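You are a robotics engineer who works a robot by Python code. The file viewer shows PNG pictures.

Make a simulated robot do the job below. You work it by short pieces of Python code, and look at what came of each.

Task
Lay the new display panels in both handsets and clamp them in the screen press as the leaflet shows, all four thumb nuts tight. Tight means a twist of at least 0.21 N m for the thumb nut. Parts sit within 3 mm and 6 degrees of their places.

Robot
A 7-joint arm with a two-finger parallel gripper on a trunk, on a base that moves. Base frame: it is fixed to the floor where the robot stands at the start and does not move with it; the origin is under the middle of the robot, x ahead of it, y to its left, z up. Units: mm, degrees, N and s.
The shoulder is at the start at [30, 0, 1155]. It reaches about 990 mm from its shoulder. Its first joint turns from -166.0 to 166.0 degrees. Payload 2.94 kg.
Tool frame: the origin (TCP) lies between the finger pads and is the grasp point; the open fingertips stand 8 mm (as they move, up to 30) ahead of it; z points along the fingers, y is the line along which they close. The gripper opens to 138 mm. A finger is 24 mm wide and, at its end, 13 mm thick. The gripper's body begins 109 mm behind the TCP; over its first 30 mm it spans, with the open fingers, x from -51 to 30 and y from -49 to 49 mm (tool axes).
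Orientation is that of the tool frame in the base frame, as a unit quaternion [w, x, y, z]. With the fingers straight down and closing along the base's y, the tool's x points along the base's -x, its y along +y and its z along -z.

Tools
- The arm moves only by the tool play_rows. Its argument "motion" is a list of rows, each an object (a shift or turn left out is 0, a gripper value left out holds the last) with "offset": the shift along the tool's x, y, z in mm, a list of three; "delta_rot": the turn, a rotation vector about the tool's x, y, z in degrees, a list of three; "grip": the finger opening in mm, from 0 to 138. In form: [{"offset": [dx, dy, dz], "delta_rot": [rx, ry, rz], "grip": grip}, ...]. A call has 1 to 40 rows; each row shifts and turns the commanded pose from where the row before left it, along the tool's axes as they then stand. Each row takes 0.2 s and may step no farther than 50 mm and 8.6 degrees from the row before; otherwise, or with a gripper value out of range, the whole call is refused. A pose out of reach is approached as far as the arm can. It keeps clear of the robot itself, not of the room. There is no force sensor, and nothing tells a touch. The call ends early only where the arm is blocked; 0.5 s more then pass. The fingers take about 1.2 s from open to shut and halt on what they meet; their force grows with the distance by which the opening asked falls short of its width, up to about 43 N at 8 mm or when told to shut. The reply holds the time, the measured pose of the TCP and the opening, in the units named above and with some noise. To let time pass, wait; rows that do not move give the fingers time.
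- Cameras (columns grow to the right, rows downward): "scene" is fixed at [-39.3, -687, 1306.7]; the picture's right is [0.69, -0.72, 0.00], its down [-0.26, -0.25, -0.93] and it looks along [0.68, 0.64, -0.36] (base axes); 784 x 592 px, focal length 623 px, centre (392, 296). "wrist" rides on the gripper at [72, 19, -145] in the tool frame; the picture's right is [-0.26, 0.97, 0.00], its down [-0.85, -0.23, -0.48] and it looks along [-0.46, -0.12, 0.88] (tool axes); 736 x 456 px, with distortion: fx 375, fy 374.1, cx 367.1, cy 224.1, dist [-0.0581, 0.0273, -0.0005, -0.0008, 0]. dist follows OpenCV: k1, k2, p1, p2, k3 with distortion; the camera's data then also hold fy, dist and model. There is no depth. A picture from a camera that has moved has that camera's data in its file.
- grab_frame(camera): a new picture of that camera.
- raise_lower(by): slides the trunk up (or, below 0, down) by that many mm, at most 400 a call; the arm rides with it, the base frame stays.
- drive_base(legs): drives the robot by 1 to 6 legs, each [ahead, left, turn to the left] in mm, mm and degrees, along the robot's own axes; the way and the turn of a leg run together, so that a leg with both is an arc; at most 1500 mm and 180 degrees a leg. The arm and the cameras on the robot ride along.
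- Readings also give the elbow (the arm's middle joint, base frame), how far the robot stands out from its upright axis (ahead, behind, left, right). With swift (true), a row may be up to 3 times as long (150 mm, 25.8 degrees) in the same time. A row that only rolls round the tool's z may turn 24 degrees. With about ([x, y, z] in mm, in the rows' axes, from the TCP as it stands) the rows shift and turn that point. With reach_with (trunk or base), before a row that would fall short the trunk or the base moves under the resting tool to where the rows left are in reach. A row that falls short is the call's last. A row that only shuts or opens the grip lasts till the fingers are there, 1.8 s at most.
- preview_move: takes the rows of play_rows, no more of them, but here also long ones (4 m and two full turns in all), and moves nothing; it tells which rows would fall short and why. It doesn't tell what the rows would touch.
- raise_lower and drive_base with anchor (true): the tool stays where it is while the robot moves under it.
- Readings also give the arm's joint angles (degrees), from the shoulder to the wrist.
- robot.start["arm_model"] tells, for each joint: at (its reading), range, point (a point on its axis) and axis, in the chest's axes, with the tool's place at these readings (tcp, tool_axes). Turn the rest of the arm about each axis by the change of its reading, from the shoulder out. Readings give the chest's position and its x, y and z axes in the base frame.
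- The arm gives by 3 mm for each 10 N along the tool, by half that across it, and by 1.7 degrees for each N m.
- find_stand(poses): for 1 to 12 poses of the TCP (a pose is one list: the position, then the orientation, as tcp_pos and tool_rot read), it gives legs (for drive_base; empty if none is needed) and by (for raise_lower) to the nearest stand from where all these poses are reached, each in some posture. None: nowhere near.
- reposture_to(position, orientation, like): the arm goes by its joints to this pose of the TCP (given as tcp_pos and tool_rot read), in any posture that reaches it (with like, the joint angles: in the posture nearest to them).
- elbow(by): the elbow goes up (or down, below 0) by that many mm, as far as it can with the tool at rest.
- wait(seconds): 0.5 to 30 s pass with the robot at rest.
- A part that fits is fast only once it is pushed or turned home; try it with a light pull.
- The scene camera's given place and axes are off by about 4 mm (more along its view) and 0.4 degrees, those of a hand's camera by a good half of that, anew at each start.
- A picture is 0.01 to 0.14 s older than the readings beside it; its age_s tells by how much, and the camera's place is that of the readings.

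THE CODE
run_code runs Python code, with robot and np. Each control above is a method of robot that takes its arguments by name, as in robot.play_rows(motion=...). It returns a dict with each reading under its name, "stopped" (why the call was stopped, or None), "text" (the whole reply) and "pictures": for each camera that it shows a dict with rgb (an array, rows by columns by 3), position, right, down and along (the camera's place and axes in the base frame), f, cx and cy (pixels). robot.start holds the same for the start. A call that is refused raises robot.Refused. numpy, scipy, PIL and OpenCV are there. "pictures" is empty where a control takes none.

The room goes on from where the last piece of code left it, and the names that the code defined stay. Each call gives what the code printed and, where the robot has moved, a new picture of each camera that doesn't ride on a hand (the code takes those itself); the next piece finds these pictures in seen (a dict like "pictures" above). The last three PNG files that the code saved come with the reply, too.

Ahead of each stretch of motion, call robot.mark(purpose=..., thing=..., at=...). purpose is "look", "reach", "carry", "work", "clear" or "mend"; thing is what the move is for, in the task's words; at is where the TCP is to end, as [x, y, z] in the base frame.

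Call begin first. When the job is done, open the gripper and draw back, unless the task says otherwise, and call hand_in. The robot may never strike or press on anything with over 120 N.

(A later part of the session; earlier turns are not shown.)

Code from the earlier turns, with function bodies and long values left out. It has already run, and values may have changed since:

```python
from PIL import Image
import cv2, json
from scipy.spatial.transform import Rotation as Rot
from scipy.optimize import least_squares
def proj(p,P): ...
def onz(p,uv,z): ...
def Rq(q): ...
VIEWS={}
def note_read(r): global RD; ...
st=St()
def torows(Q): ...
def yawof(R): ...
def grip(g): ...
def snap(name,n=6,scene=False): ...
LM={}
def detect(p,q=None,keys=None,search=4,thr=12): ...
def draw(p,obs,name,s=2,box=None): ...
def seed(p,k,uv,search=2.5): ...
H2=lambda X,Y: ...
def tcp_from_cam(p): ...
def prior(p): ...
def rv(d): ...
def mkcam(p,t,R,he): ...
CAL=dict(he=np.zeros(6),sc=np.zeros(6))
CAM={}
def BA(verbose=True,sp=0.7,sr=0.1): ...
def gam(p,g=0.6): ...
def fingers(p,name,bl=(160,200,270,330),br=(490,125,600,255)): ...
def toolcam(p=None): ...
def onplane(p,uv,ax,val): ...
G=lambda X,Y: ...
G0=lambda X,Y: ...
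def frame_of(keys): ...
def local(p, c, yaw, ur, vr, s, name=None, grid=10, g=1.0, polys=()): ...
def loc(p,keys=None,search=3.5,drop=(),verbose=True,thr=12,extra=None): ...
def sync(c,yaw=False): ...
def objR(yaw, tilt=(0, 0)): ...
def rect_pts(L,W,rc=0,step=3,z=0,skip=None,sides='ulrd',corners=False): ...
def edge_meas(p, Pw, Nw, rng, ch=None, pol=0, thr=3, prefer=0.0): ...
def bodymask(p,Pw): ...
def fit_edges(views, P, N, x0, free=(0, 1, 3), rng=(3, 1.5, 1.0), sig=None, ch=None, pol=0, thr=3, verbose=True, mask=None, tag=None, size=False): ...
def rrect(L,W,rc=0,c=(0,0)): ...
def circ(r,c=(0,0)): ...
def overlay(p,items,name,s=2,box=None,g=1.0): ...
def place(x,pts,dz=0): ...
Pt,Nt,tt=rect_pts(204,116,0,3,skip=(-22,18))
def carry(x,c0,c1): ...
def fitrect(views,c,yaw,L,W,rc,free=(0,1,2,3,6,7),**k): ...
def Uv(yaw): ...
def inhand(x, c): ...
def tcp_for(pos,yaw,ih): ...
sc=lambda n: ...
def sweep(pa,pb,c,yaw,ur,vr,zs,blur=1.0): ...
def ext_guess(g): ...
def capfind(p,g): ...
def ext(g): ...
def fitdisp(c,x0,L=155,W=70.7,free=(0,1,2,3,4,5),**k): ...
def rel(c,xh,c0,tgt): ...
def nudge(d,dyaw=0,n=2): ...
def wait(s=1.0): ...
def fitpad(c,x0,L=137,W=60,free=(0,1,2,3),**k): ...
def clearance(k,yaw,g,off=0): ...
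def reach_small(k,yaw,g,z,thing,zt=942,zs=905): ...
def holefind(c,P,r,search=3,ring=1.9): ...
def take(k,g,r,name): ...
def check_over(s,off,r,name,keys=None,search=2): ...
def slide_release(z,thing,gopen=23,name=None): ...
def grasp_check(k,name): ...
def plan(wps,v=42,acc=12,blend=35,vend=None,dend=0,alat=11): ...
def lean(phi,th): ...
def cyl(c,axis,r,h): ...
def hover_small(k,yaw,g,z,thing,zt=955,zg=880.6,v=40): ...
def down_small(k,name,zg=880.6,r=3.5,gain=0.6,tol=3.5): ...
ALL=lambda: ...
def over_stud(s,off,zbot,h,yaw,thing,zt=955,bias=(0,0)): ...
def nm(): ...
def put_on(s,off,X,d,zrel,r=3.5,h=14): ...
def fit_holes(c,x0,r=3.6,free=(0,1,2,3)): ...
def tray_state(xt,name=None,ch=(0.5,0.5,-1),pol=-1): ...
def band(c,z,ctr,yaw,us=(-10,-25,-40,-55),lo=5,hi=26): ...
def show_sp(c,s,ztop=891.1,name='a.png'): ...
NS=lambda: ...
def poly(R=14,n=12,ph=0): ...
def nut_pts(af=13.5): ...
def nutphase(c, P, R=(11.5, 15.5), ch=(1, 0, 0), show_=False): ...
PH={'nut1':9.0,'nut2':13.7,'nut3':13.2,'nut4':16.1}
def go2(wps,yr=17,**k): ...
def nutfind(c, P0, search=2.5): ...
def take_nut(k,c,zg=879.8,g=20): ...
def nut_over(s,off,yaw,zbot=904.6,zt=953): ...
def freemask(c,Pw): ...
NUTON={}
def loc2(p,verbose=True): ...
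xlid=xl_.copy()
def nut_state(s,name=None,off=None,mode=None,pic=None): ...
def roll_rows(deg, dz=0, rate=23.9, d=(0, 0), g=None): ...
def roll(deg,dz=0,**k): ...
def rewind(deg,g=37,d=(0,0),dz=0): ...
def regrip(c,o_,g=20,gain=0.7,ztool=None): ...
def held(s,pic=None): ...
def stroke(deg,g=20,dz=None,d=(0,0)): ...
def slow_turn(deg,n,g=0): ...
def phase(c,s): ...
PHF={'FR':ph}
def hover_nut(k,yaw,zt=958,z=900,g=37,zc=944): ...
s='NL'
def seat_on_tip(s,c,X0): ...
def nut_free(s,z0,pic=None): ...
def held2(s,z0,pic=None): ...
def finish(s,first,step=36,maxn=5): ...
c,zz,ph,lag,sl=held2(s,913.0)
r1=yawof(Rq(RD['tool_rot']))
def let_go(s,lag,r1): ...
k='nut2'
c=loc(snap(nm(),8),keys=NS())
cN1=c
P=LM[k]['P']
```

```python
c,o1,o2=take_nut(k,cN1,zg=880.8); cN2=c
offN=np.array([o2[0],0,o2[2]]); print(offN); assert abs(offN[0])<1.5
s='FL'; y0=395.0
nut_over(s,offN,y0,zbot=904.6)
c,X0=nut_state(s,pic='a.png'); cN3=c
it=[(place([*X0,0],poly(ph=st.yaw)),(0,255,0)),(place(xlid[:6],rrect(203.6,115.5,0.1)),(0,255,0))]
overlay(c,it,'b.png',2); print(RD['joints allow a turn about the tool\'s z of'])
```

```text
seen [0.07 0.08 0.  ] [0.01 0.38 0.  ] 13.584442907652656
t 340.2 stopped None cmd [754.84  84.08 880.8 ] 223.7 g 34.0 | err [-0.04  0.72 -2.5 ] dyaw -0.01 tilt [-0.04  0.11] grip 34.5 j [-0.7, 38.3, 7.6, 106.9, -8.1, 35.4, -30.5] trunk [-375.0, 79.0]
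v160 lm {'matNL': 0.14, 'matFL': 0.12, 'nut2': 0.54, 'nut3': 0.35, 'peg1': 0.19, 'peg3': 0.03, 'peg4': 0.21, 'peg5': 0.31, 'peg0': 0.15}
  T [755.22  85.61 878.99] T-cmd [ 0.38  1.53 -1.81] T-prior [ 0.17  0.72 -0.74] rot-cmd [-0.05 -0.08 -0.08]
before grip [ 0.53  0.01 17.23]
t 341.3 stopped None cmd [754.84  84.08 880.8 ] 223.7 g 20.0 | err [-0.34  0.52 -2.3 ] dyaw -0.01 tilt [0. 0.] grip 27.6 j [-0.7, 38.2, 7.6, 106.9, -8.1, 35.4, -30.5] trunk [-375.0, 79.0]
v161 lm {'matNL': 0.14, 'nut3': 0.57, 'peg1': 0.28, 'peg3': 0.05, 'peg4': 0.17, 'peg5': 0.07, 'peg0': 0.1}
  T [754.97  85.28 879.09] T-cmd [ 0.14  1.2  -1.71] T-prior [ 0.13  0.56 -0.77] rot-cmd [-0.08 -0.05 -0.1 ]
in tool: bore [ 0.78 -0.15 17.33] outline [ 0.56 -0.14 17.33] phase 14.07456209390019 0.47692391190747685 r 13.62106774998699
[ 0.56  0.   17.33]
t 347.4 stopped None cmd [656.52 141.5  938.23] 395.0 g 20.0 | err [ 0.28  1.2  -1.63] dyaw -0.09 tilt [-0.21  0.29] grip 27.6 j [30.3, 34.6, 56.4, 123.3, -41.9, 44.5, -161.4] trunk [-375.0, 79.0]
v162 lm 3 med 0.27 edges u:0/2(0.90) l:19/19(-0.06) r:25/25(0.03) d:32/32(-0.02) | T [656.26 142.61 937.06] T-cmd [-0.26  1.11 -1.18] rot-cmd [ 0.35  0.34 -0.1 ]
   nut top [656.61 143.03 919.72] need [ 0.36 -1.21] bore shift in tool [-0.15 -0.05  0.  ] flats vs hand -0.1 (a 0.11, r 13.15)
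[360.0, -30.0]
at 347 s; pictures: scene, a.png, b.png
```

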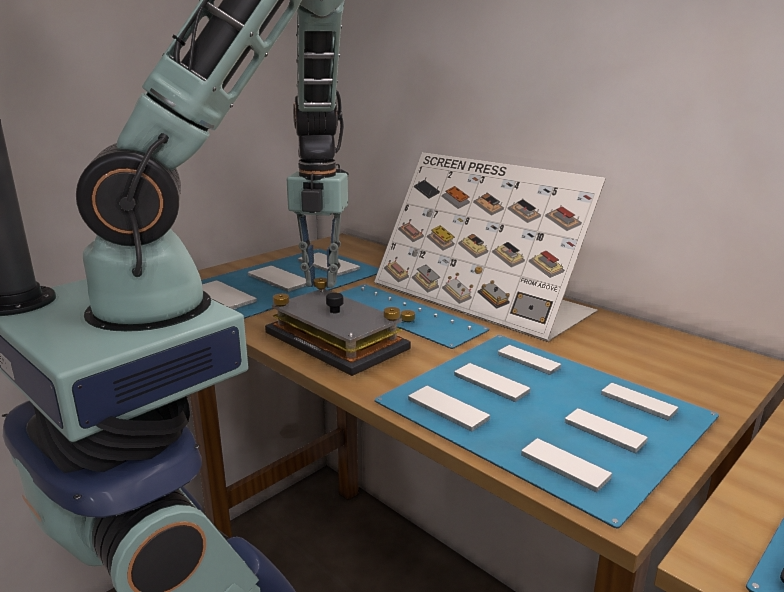

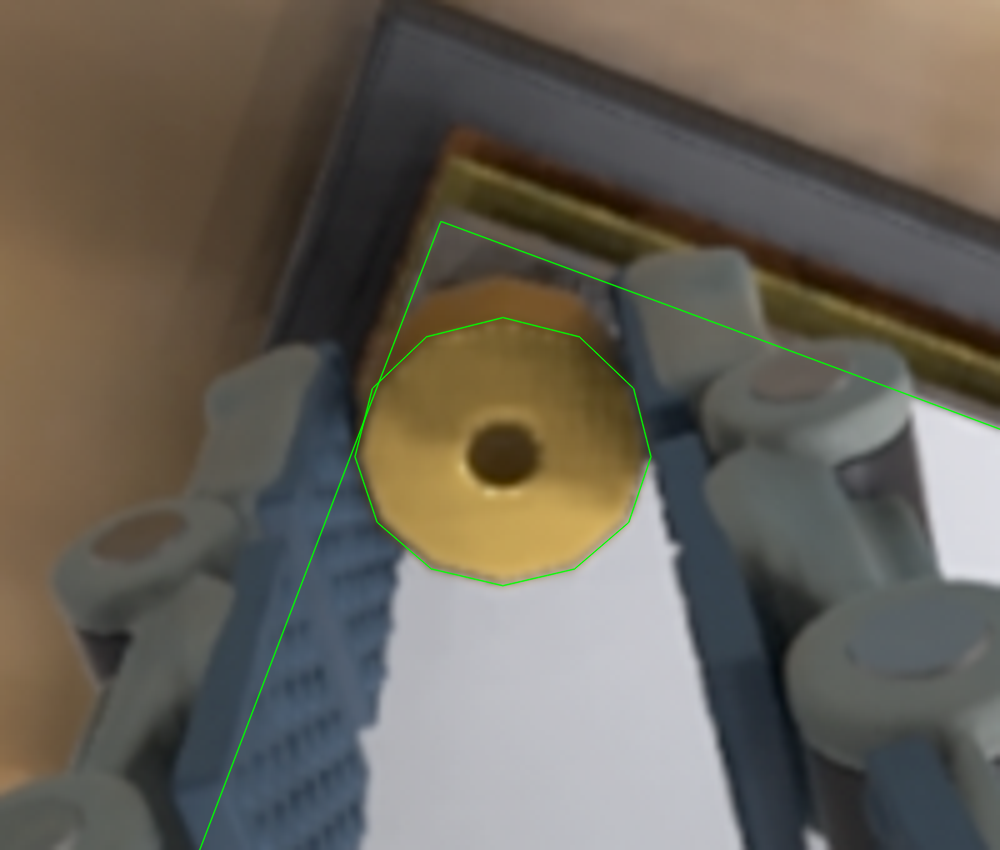

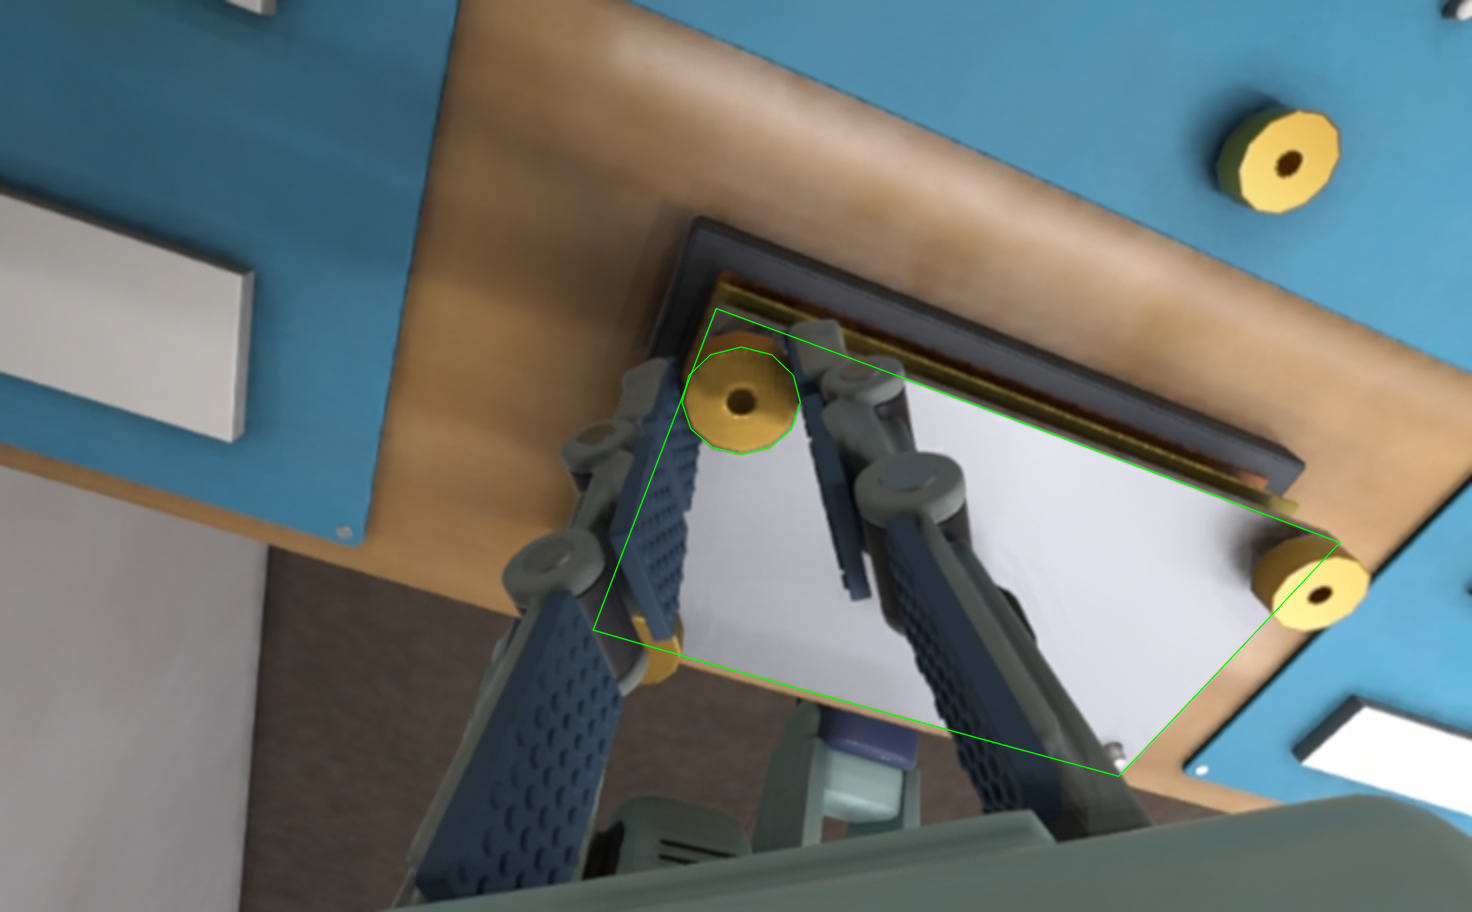

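```python
c,X0=seat_on_tip(s,c,X0)
print(LM['stFL']['P'], robot.preview_move(motion=torows(np.array(roll_rows(390,1.3))))['text'])
```

```text
t 347.8 stopped None cmd [656.75 140.75 937.94] 395.0 g 20.0 | err [ 0.15  1.45 -1.04] dyaw -0.09 tilt [-0.21  0.29] grip 27.6 j [30.4, 34.6, 56.4, 123.2, -42.0, 44.5, -161.5] trunk [-375.0, 79.0]
v163 lm 4 med 0.18 edges u:0/2(0.74) l:20/20(-0.07) r:25/25(0.02) d:31/31(-0.02) | T [656.97 141.92 937.04] T-cmd [ 0.22  1.17 -0.89] rot-cmd [ 0.37  0.32 -0.07]
   nut top [657.33 142.35 919.71] need [-0.35 -0.53] bore shift in tool [-0.15 -0.06  0.  ] flats vs hand -0.3 (a 0.10, r 13.15)
t 348.5 stopped None cmd [656.58 140.49 934.73] 395.0 g 20.0 | err [ 0.52  0.91 -0.23] dyaw 0.38 tilt [-0.03  0.11] grip 27.6 j [30.1, 34.6, 56.0, 123.5, -42.6, 44.0, -161.3] trunk [-375.0, 79.0]
v164 lm 2 med 1.22 edges u:3/3(-0.03) l:19/22(0.08) r:24/24(0.22) d:29/29(-0.11) | T [654.61 141.08 930.4 ] T-cmd [-1.96  0.59 -4.33] rot-cmd [-1.04 -0.5   0.88]
   nut top [655.21 141.1  913.07] need [1.76 0.73] bore shift in tool [-0.09 -0.04 -0.  ] flats vs hand -0.6 (a 0.11, r 13.11)
[656.98 141.82 902.59] every row is in reach
at 349 s; pictures: scene, a.png
```

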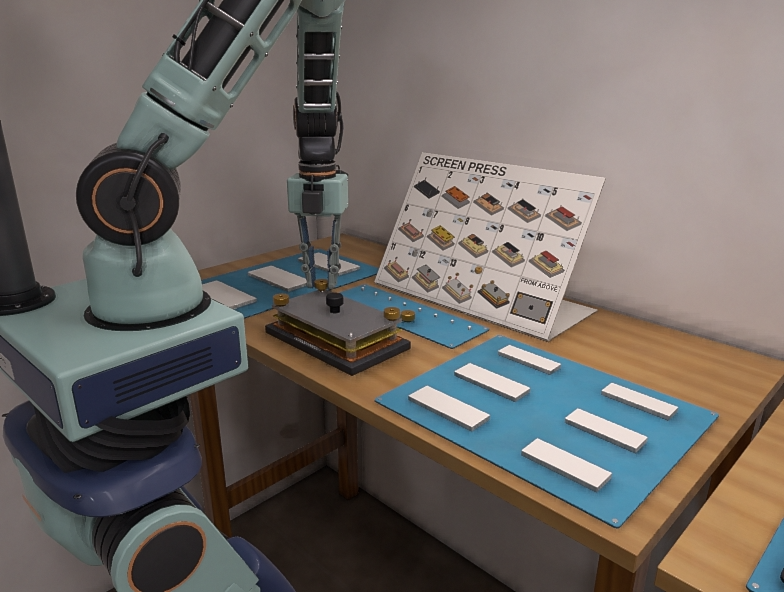

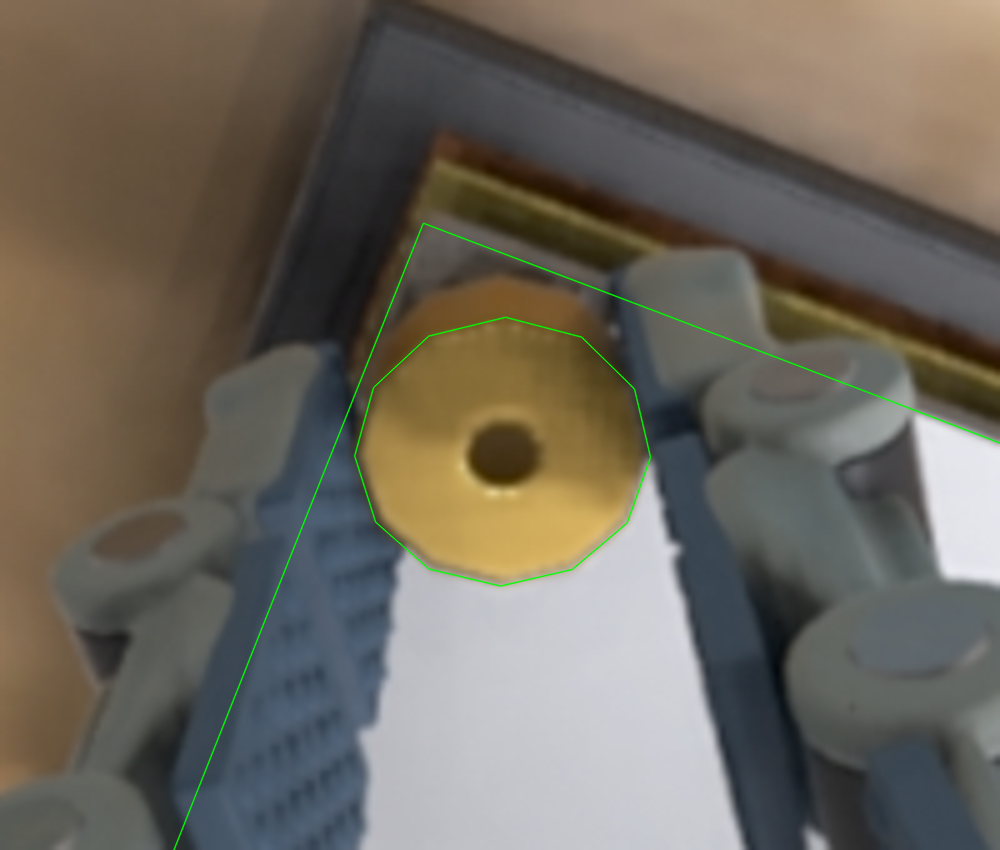

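```python
def loc2(p,verbose=True):
    t0,R0=prior(p); t0=(2*t0+p['cp'])/3
    def cam(d): return mkcam(p,t0+d[:3],rv(d[3:])@R0,CAL['he'])
    R=objR(xlid[3],xlid[4:6]); Pw=(Pt+Nt*np.array([xlid[6]/2,xlid[7]/2,0]))@R.T+xlid[:3]; Nw=Nt@R.T
    best=None
    for rgs,d0 in (((3,1.5,1),(0,0,0)),((2,1.5,1),(0,0.7,0)),((1.5,1,1),(0,0.7,0.5))):
        d=np.r_[d0,0,0,0].astype(float)
        for it,rg in enumerate(rgs):
            c=cam(d); ks=[k for k in NS() if freemask(c,LM[k]['P'][None])[0]]
            ob=detect(p,c,ks,3.5 if it==0 else 2,12) if ks else {}
            X=np.array([LM[k]['P'] for k in ob]).reshape(-1,3); uv=np.array(list(ob.values())).reshape(-1,2)
            t,b,ok=edge_meas(c,Pw,Nw,rg,(0,0.2,0.8),-1,10); ok&=freemask(c,Pw)
            for q in NUTON:
                for z in (903,908,913): ok&=np.hypot(*(onz(c,proj(c,Pw),z)[:,:2]-LM['st'+q]['P'][:2]).T)>16.5
            Q=Pw+t[:,None]*Nw; ue=proj(c,Q); tv=proj(c,Q+np.cross(Nw,[0,0,1.]))-ue; tv/=np.linalg.norm(tv,axis=1)[:,None]; n=np.c_[-tv[:,1],tv[:,0]]
            def f(d):
                c=cam(d); return np.r_[((proj(c,X)-uv)/0.3).ravel() if len(X) else [],((proj(c,Pw)-ue)*n).sum(1)[ok]/0.8]
            def rho(z):
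                m=len(z)-6; o=np.empty((3,len(z))); o[0]=np.log1p(z); o[1]=1/(1+z); o[2]=-1/(1+z)**2
                o[0,m:]=z[m:]; o[1,m:]=1; o[2,m:]=0; return o
            o_=least_squares(lambda d:np.r_[f(d),d[:3]/0.8,d[3:]/0.12],d,loss=rho,f_scale=1.5); d=o_.x
        c=cam(d); r=((proj(c,Pw)-ue)*n).sum(1); e=np.hypot(*(proj(c,X)-uv).T) if len(X) else np.zeros(0)
        score=(np.abs(r[ok])<0.4).sum()+4*(e<0.6).sum()-0.5*((d[:3]/0.8)**2).sum()-0.5*((d[3:]/0.15)**2).sum()
        if best is None or score>best[0]: best=(score,c,r,e,ok)
    score,c,r,e,ok=best; CAM[p['name']]=c
    if verbose:
        print(p['name'],'lm',len(e),'med %.2f'%(np.median(e) if len(e) else 0),'edges',' '.join('%s:%d/%d(%.2f)'%(q,(np.abs(r[ok&(tt==q)])<0.7).sum(),(ok&(tt==q)).sum(),np.median(r[ok&(tt==q)])) for q in 'ulrd' if (ok&(tt==q)).any()),
          '| T',c['T'],'T-cmd',c['T']-p['cp'],'rot-cmd',np.degrees(Rot.from_matrix(c['TR']@p['cR'].T).as_rotvec()))
    return c
for v in ('v163','v164'):
    c=loc2(VIEWS[v]); X0=c['T']+c['TR']@offN; print(X0,LM['stFL']['P'][:2]-X0[:2])
it=[(place([*X0,0],poly(ph=st.yaw)),(0,255,0)),(place(xlid[:6],rrect(203.6,115.5,0.1)),(0,255,0))]
overlay(c,it,'b.png',2)
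```

```text
v163 lm 4 med 0.18 edges u:0/2(0.73) l:20/20(-0.08) r:25/25(0.03) d:31/31(-0.00) | T [656.97 141.91 937.05] T-cmd [ 0.22  1.15 -0.88] rot-cmd [ 0.37  0.33 -0.07]
[657.33 142.34 919.72] [-0.35 -0.51]
v164 lm 3 med 0.19 edges u:1/2(0.71) l:21/21(-0.09) r:24/25(0.08) d:30/30(0.02) | T [656.43 141.2  934.78] T-cmd [-0.15  0.71  0.06] rot-cmd [0.14 0.08 0.42]
[656.86 141.56 917.45] [0.12 0.26]
at 349 s; pictures: b.png
```

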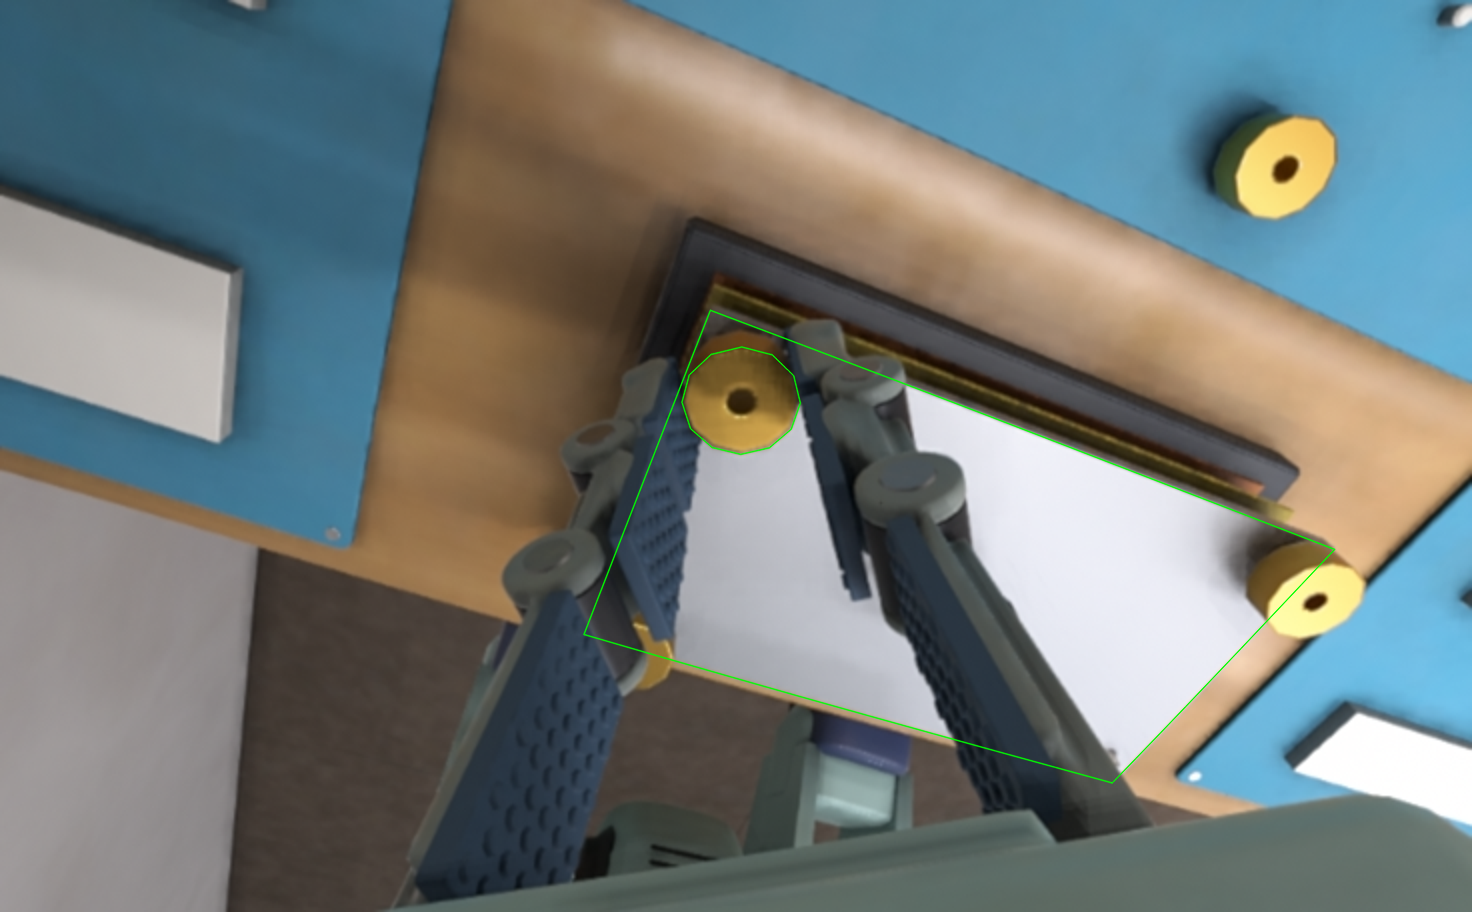

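```python
robot.mark(purpose='work',thing='thumb nut',at=[657.0,141.8,930.5])
roll(390,1.3)
c,X0=nut_state(s,pic='a.png'); print(RD['joints allow a turn about the tool\'s z of'])
assert X0[2]<916.95
rewind(390,d=(0.35,0.35))
c,zz,ph,o_=nut_free(s,916.2,'b.png'); assert np.hypot(*o_[:2])<1.6
stroke(375); c,zz,ph,lag,sl=held2(s,915.1); assert abs(sl)<3.5 and RD['grip_width']<27.8
rewind(360); c,zz,ph,o_=nut_free(s,915.1); assert np.hypot(*o_[:2])<1.6
stroke(375); c,zz,ph,lag,sl=held2(s,914.1); assert abs(sl)<3.5 and RD['grip_width']<27.8
rewind(390); c,zz,ph,o_=nut_free(s,914.1,'c.png')
```

```text
t 352.5 stopped None cmd [656.58 140.49 933.43] 5.0 g 20.0 | err [-0.68  0.41 -1.63] dyaw -0.30 tilt [0.22 0.12] grip 27.6 j [-51.8, 27.8, -41.0, 123.8, 29.8, 38.2, 165.3] trunk [-375.0, 79.0]
v165 lm 2 med 0.17 edges u:29/29(-0.01) l:18/20(-0.17) r:31/31(-0.02) d:35/35(0.02) | T [656.22 141.66 933.47] T-cmd [-0.36  1.17  0.05] rot-cmd [ 0.12 -0.23 -0.09]
   nut top [656.84 141.74 916.14] need [0.14 0.08] bore shift in tool [-0.18 -0.05 -0.  ] flats vs hand 0.2 (a 0.10, r 13.07)
[40.0, -360.0]
t 357.0 stopped None cmd [656.93 140.84 933.43] 395.0 g 37.0 | err [ 0.97 -0.24 -2.93] dyaw 0.53 tilt [ 0.18 -0.18] grip 37.2 j [27.8, 33.5, 53.2, 123.6, -41.1, 42.4, -162.6] trunk [-375.0, 79.0]
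v166 lm 2 med 0.08 edges u:0/1(1.36) l:23/23(-0.12) r:25/25(0.01) d:29/29(0.03) | T [657.09 141.75 931.99] T-cmd [ 0.17  0.91 -1.43] rot-cmd [ 0.01 -0.15  0.53]
   nut top z 915.84 (res [ 0.03 -0.  ]) r 13.08 | in tool [-0.08 -0.15 16.15] flats 5.4 vs hand -0.1 (a 0.19)
t 361.6 stopped None cmd [656.93 140.84 932.38] 20.0 g 20.0 | err [ 0.07  0.36 -2.68] dyaw 0.28 tilt [0.19 0.27] grip 27.2 j [-47.4, 26.8, -35.7, 123.7, 26.2, 36.7, 153.0] trunk [-375.0, 79.0]
v167 lm 4 med 0.79 edges u:1/1(0.03) l:30/35(0.44) r:27/27(0.25) d:39/39(-0.15) | T [656.86 141.41 930.74] T-cmd [-0.06  0.57 -1.65] rot-cmd [ 0.22 -0.28  0.19]
   nut top z 914.65 (res [-0.9   0.01]) r 13.08 | in tool [ 0.15 -0.31 16.09] flats 20.9 vs hand 0.7 (a 0.16)
   lag 0.19 slip 0.7 width 27.2
t 365.9 stopped None cmd [656.93 140.84 932.38] 380.0 g 37.0 | err [-1.63  1.26 -1.28] dyaw 0.62 tilt [0.23 0.04] grip 37.0 j [25.3, 31.9, 49.7, 123.8, -38.3, 40.8, -150.1] trunk [-375.0, 79.0]
v168 lm 4 med 0.76 edges u:1/1(0.27) l:31/35(0.42) r:27/27(0.23) d:39/39(-0.13) | T [656.23 140.99 930.13] T-cmd [-0.7   0.15 -2.26] rot-cmd [ 0.   -0.34  0.61]
   nut top z 913.62 (res [ 0.17 -0.  ]) r 13.37 | in tool [ 0.9  -0.55 16.51] flats 19.3 vs hand -1.3 (a 0.18)
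t 370.5 stopped None cmd [656.93 140.84 931.34] 5.0 g 20.0 | err [-0.73  0.36 -2.64] dyaw 0.16 tilt [0.11 0.01] grip 27.5 j [-51.0, 28.2, -39.9, 123.8, 29.8, 37.6, 164.9] trunk [-375.0, 79.0]
v169 lm 2 med 0.27 edges u:28/29(-0.16) l:32/32(0.35) r:31/31(0.16) d:30/30(-0.14) | T [656.16 141.59 929.38] T-cmd [-0.77  0.75 -1.96] rot-cmd [ 0.09 -0.26  0.23]
   nut top z 910.38 (res [ 0.53 -0.  ]) r 13.78 | in tool [ 0.75 -0.13 19.01] flats 4.6 vs hand -0.6 (a 0.07)
   lag 0.23 slip -0.6 width 27.5
t 375.0 stopped None cmd [656.93 140.84 931.34] 395.0 g 37.0 | err [ 0.57  1.96 -3.04] dyaw 0.38 tilt [-0.18  0.18] grip 37.1 j [27.0, 33.6, 51.8, 123.4, -40.2, 42.0, -163.6] trunk [-375.0, 79.0]
v170 lm 1 med 0.67 edges u:1/1(-0.10) l:24/24(0.36) r:25/25(0.26) d:29/29(-0.15) | T [656.84 141.21 927.45] T-cmd [-0.09  0.37 -3.89] rot-cmd [0.05 0.08 0.55]
   nut top z 913.59 (res [-1.12  0.01]) r 12.99 | in tool [ 0.48 -0.4  13.85] flats 5.6 vs hand 0.0 (a 0.18)
at 375 s; pictures: scene, a.png, b.png, c.png
```

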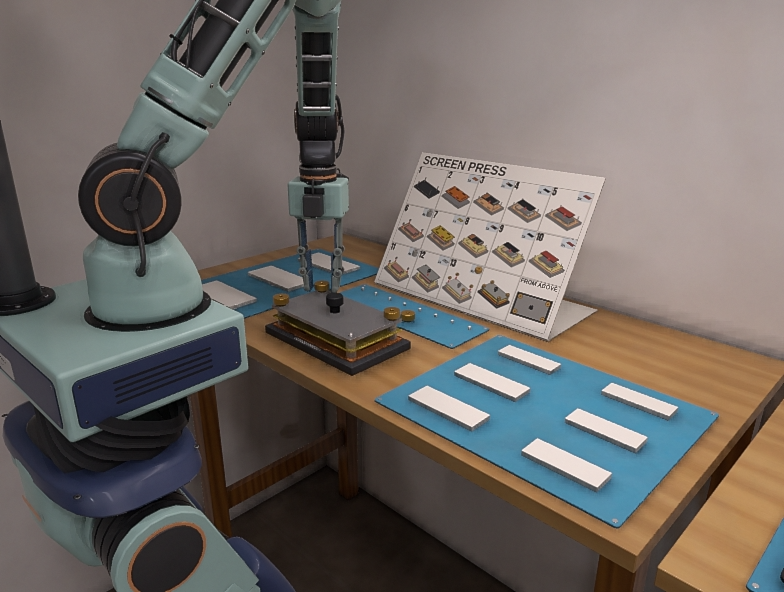

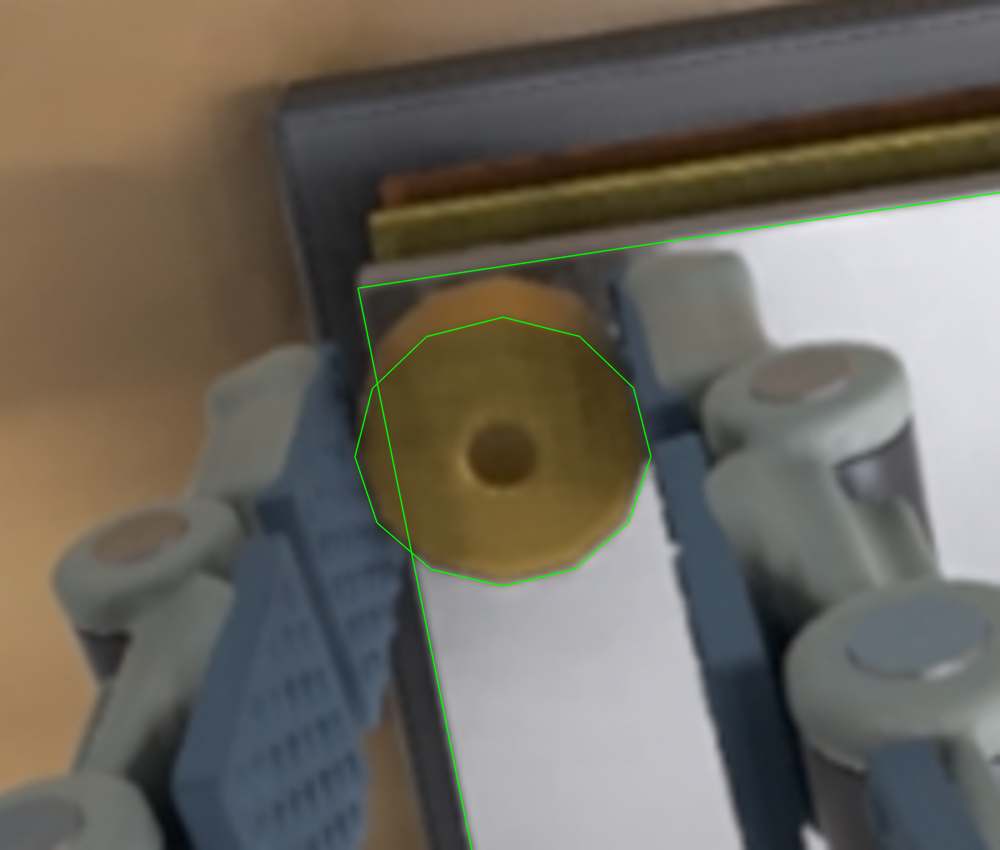

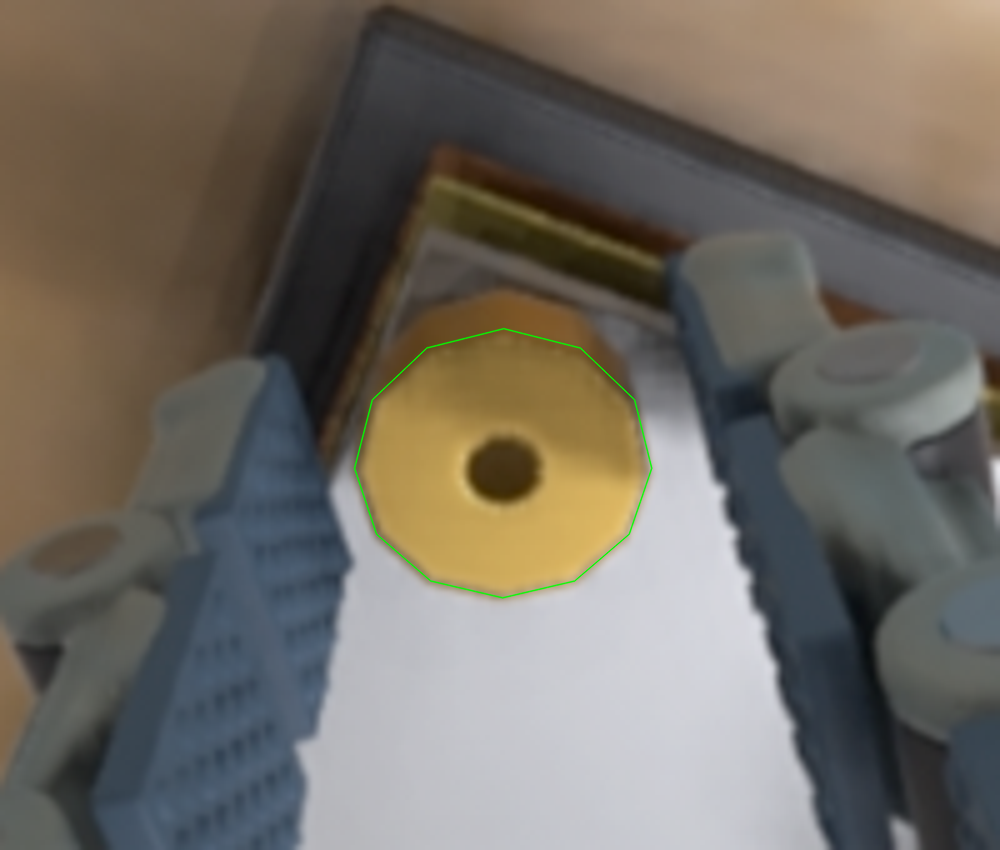

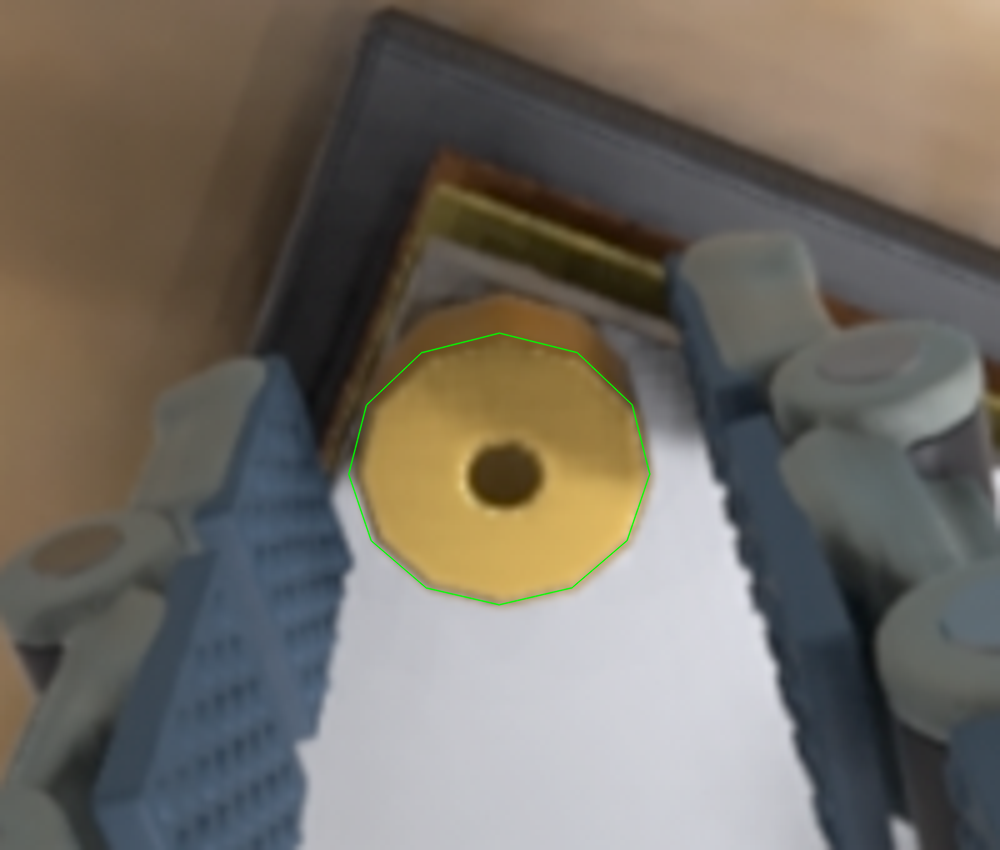

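```python
pS=snap(nm(),12,True); S2=sc(pS['name']); S1=sc('v120')
def shift_est(A,B,box):
    a=cv2.cvtColor(A['rgb'],cv2.COLOR_RGB2GRAY).astype(np.float32); b=cv2.cvtColor(B['rgb'],cv2.COLOR_RGB2GRAY).astype(np.float32)
    m=np.zeros(a.shape,np.uint8); m[box[1]:box[3],box[0]:box[2]]=1
    W_=np.eye(2,3,dtype=np.float32); cc,W_=cv2.findTransformECC(a,b,W_,cv2.MOTION_TRANSLATION,(3,100,1e-6),m,1); return W_[:,2].round(2),round(cc,3)
for n_,box in (('base near corner',(338,358,372,380)),('base left',(260,322,280,345)),('base right',(396,336,416,356)),('lid near corner',(335,328,368,345)),('mat ref',(370,390,410,420)),('riser ref',(520,432,620,495))):
    print(n_,shift_est(S1,S2,box))
for v in ('v166','v167','v168','v170'):
    c=loc(VIEWS[v],keys=[k_ for k_ in NS() if freemask(CAM[v],LM[k_]['P'][None])[0]])
    x_=fit_edges([c],Pt+Nt*np.array([xlid[6]/2,xlid[7]/2,0]),Nt,xlid[:6],free=(0,1,3),rng=(2,1),ch=(0,0.2,0.8),pol=-1,thr=10,tag=tt,mask=freemask)
print(xlid)
Image.fromarray(np.vstack([overlay(S1,[],None,7,box=(255,280,425,385),g=0.7),overlay(S2,[],None,7,box=(255,280,425,385),g=0.7)])).save('a.png')
```

```text
base near corner (array([0.02, 0.03], dtype=float32), 0.996)
base left (array([0.06, 0.09], dtype=float32), 0.996)
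base right (array([-0.03,  0.  ], dtype=float32), 0.996)
lid near corner (array([0.03, 0.09], dtype=float32), 0.987)
mat ref (array([0.04, 0.04], dtype=float32), 0.996)
riser ref (array([0., 0.], dtype=float32), 1.0)
v166 lm {'m2NR': 0.06, 'nut3': 0.04}
  T [657.03 142.01 931.99] T-cmd [ 0.11  1.17 -1.43] T-prior [-0.41  1.26  0.2 ] rot-cmd [-0.08 -0.17  0.55]
fit [609.49  53.45 897.13  88.82   0.     0.     0.     0.  ] inl 79/80 med|r| 0.06 d:30/30 l:24/24 r:25/26
v167 lm {'matNL': 0.26, 'm2NR': 0.1, 'm3NL': 0.37, 'nut3': 0.81}
  T [657.15 141.49 930.93] T-cmd [ 0.22  0.65 -1.45] T-prior [-0.34  0.17 -0.15] rot-cmd [ 0.28 -0.11  0.16]
fit [609.72  53.75 897.13  88.94   0.     0.     0.     0.  ] inl 75/96 med|r| 0.13 d:41/41 l:5/25 r:28/29 u:1/1
v168 lm {'matNL': 0.31, 'm2NR': 0.15, 'm3NL': 0.41, 'nut3': 0.6}
  T [656.49 141.02 930.38] T-cmd [-0.44  0.18 -2.  ] T-prior [ 0.26 -0.34 -0.75] rot-cmd [ 0.1  -0.17  0.58]
fit [609.67  53.78 897.13  88.93   0.     0.     0.     0.  ] inl 77/97 med|r| 0.14 d:42/42 l:6/26 r:28/28 u:1/1
v170 lm {'m2NR': 0.06, 'nut3': 0.06}
  T [657.15 141.77 928.44] T-cmd [ 0.23  0.93 -2.91] T-prior [-0.08  0.05 -0.76] rot-cmd [0.23 0.21 0.49]
fit [608.98  53.91 897.13  89.5    0.     0.     0.     0.  ] inl 61/77 med|r| 0.24 d:30/32 l:17/23 r:14/22
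[609.55  53.68 897.13  88.89   0.     0.    -0.36  -0.48]
at 375 s; pictures: a.png
```

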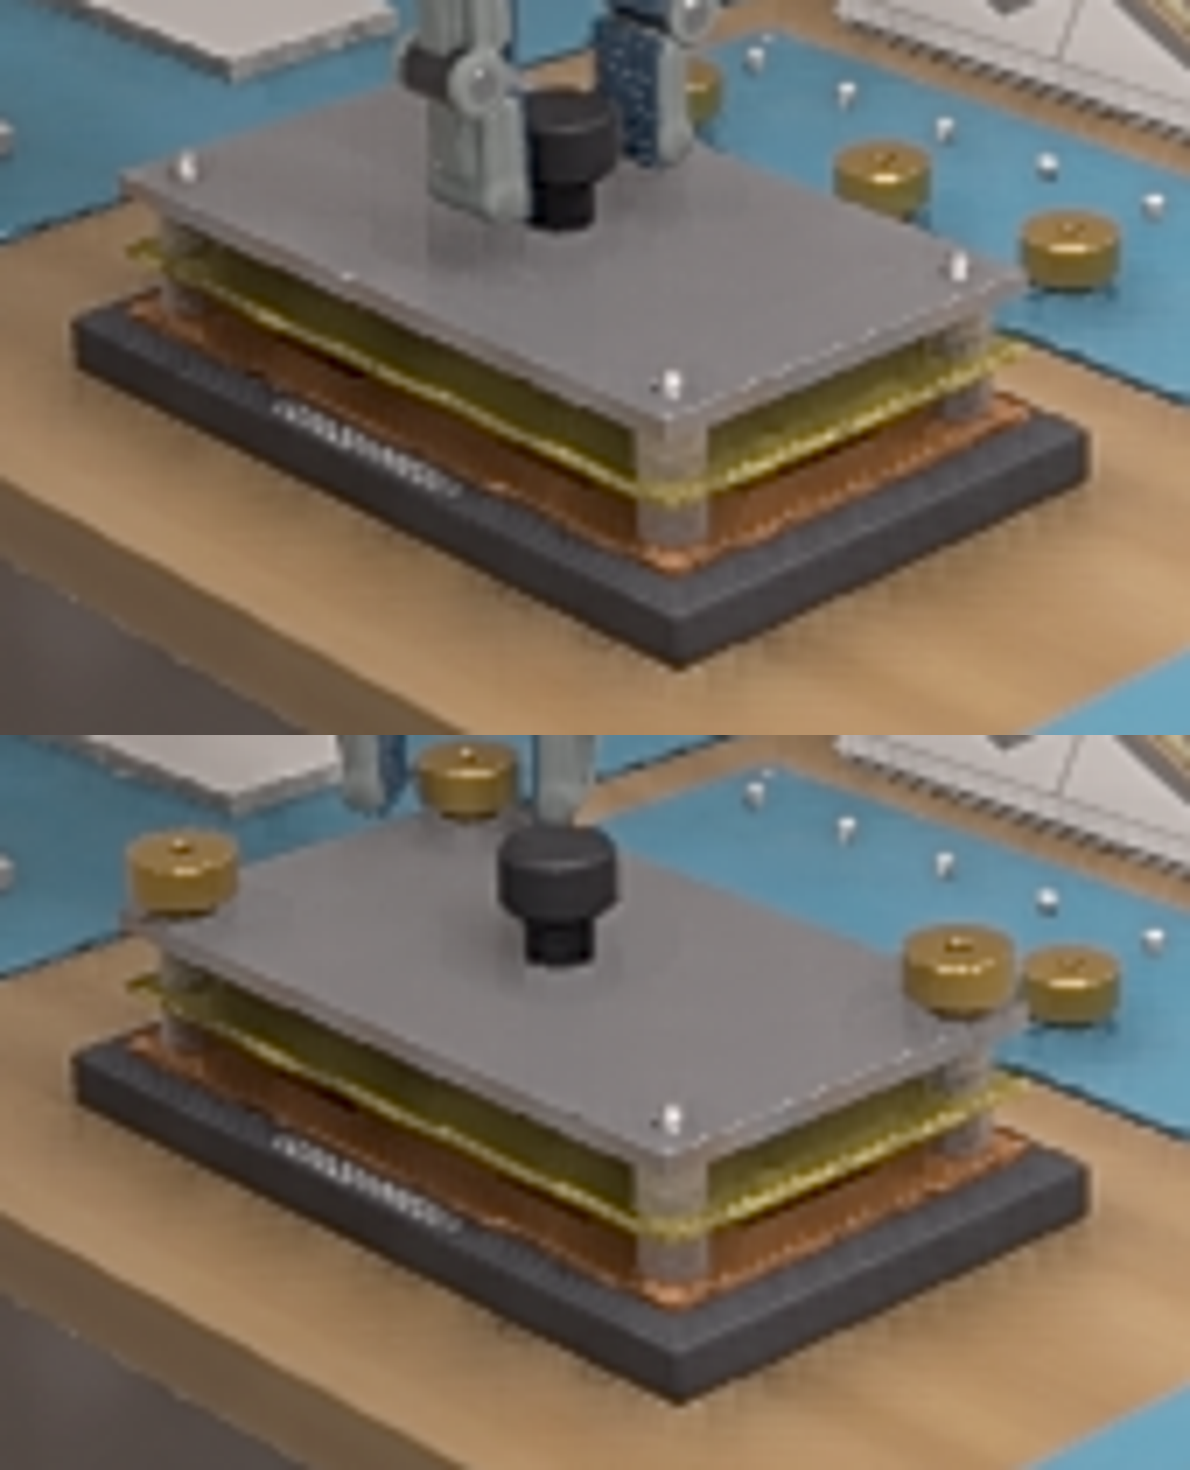

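```python
robot.mark(purpose='work',thing='thumb nut',at=[657.0,141.8,930.0])
nudge([0,0,1.8],0,1)
def finish(s,first,step=12,maxn=6):
    stroke(first,g=0,dz=first/360*0.6)
    c,zz,ph,lag,sl=held2(s,913.0,'a.png'); tot=first; lag0=lag
    for i in range(maxn):
        if lag>0.9 or abs(sl)>3 or RD['grip_width']>27.75: break
        slow_turn(step,3); tot+=step
        c,zz,ph,lag,sl=held2(s,912.8,'a.png')
    print('turned',tot); return c,zz,ph,lag,sl
c,zz,ph,lag,sl=finish(s,316,maxn=4)
```

```text
t 375.4 stopped None cmd [656.93 140.84 933.14] 395.0 g 37.0 | err [ 0.17  1.26 -3.24] dyaw 0.28 tilt [-0.18  0.18] grip 37.1 j [27.2, 33.3, 52.1, 123.3, -39.8, 42.2, -163.7] trunk [-375.0, 79.0]
t 379.4 stopped None cmd [656.93 140.84 932.62] 79.0 g 0.0 | err [-0.73  1.56 -3.92] dyaw 0.29 tilt [-0.07  0.09] grip 27.4 j [-36.1, 24.2, -22.4, 123.6, 16.1, 34.9, 102.7] trunk [-375.0, 79.0]
v172 lm 11 med 0.10 edges u:22/23(-0.07) l:16/16(-0.15) r:3/6(-0.81) | T [657.31 141.97 929.39] T-cmd [ 0.39  1.13 -3.23] rot-cmd [0.1  0.2  0.42]
   nut top z 912.52 (res [-0.28  0.  ]) r 13.22 | in tool [-0.23 -0.24 16.87] flats 19.5 vs hand 0.1 (a 0.17)
   lag 0.42 slip 0.1 width 27.4
t 380.3 stopped None cmd [656.93 140.84 932.62] 67.0 g 0.0 | err [-0.73  1.46 -3.92] dyaw 0.82 tilt [-0.06  0.1 ] grip 27.4 j [-38.4, 24.6, -25.1, 123.7, 18.2, 35.1, 112.3] trunk [-375.0, 79.0]
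v173 lm 10 med 0.12 edges u:6/6(-0.16) l:15/15(-0.07) | T [657.07 141.92 929.42] T-cmd [ 0.15  1.08 -3.2 ] rot-cmd [0.2  0.07 0.97]
   nut top z 912.68 (res [ 0.18 -0.  ]) r 13.22 | in tool [-0.17 -0.01 16.73] flats 8.3 vs hand 0.3 (a 0.17)
   lag 0.97 slip 0.3 width 27.4
turned 328
at 380 s; pictures: scene, a.png
```

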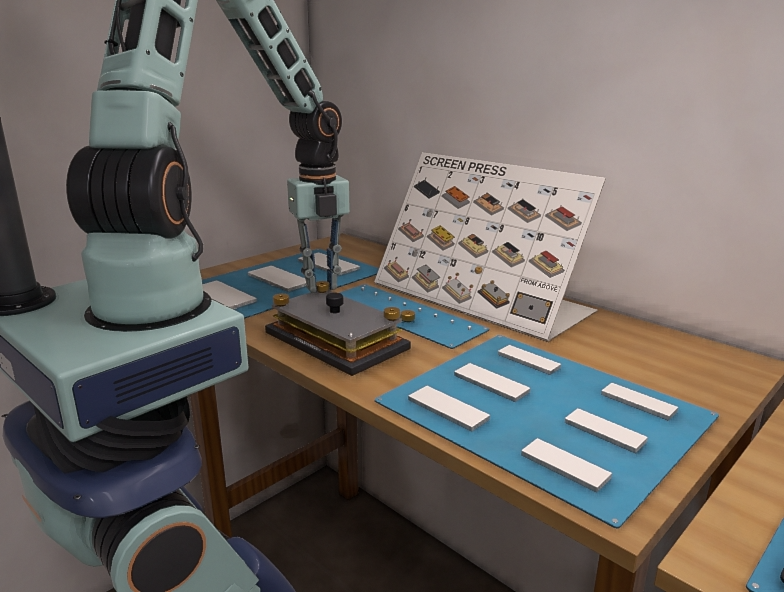

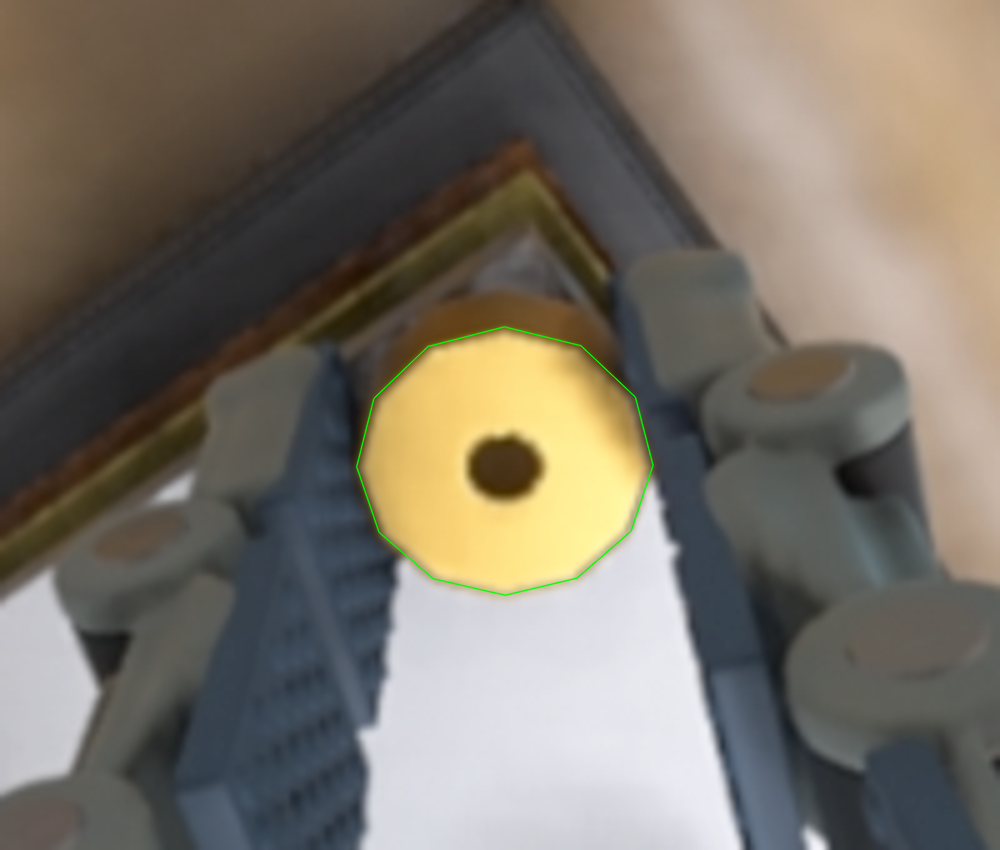

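```python
slow_turn(10,3)
c,zz,ph,lag,sl=held2(s,912.7); r1=yawof(Rq(RD['tool_rot']))
assert lag>1.15
c=let_go(s,lag,r1)
```

```text
t 381.7 stopped None cmd [656.93 140.84 932.62] 57.0 g 0.0 | err [-0.83  1.26 -3.92] dyaw 0.64 tilt [0. 0.] grip 27.4 j [-40.7, 25.1, -27.6, 123.6, 19.8, 35.5, 121.1] trunk [-375.0, 79.0]
v174 lm 7 med 0.10 edges u:1/1(-0.17) l:18/18(-0.07) r:17/18(0.01) | T [656.88 141.64 929.44] T-cmd [-0.05  0.8  -3.18] rot-cmd [0.09 0.1  0.72]
   nut top z 912.75 (res [ 0.14 -0.  ]) r 13.24 | in tool [ 0.2   0.03 16.68] flats 29.9 vs hand 2.2 (a 0.16)
   lag 0.72 slip 2.2 width 27.4
Traceback (most recent call last):
  File "code155", line 3, in <module>
    assert lag>1.15
           ^^^^^^^^
AssertionError
at 382 s; pictures: scene
```

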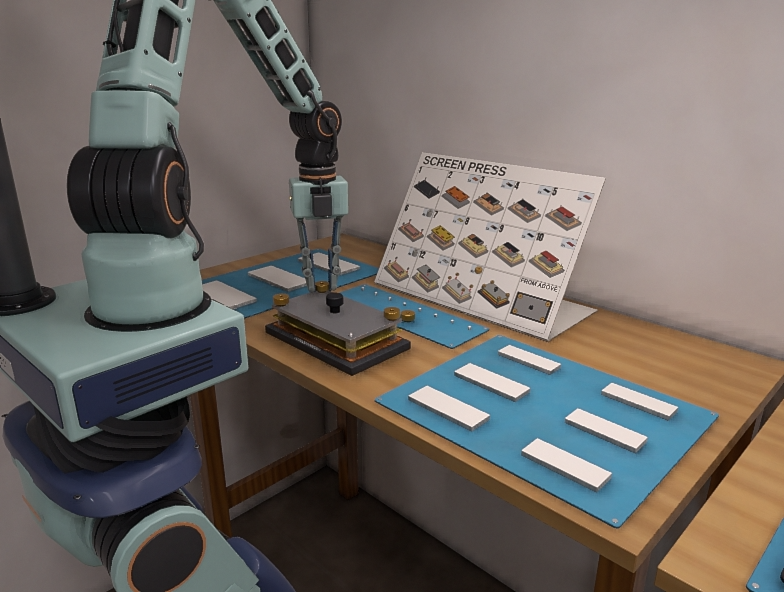

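```python
slow_turn(6,2)
c,zz,ph,lag,sl=held2(s,912.7,'a.png'); r1=yawof(Rq(RD['tool_rot']))
```

```text
t 382.4 stopped None cmd [656.93 140.84 932.62] 51.0 g 0.0 | err [-0.73  1.26 -3.82] dyaw 1.31 tilt [-0.1  -0.05] grip 27.4 j [-41.7, 25.4, -28.9, 123.6, 20.9, 35.8, 125.6] trunk [-375.0, 79.0]
v175 lm 6 med 0.14 edges l:22/22(-0.13) r:19/19(0.04) | T [657.03 141.75 929.44] T-cmd [ 0.1   0.91 -3.18] rot-cmd [0.09 0.19 1.57]
   nut top z 912.48 (res [ 0.06 -0.  ]) r 13.24 | in tool [ 0.04 -0.02 16.96] flats 25.5 vs hand 3.0 (a 0.16)
   lag 1.57 slip 3.0 width 27.4
at 382 s; pictures: scene, a.png
```

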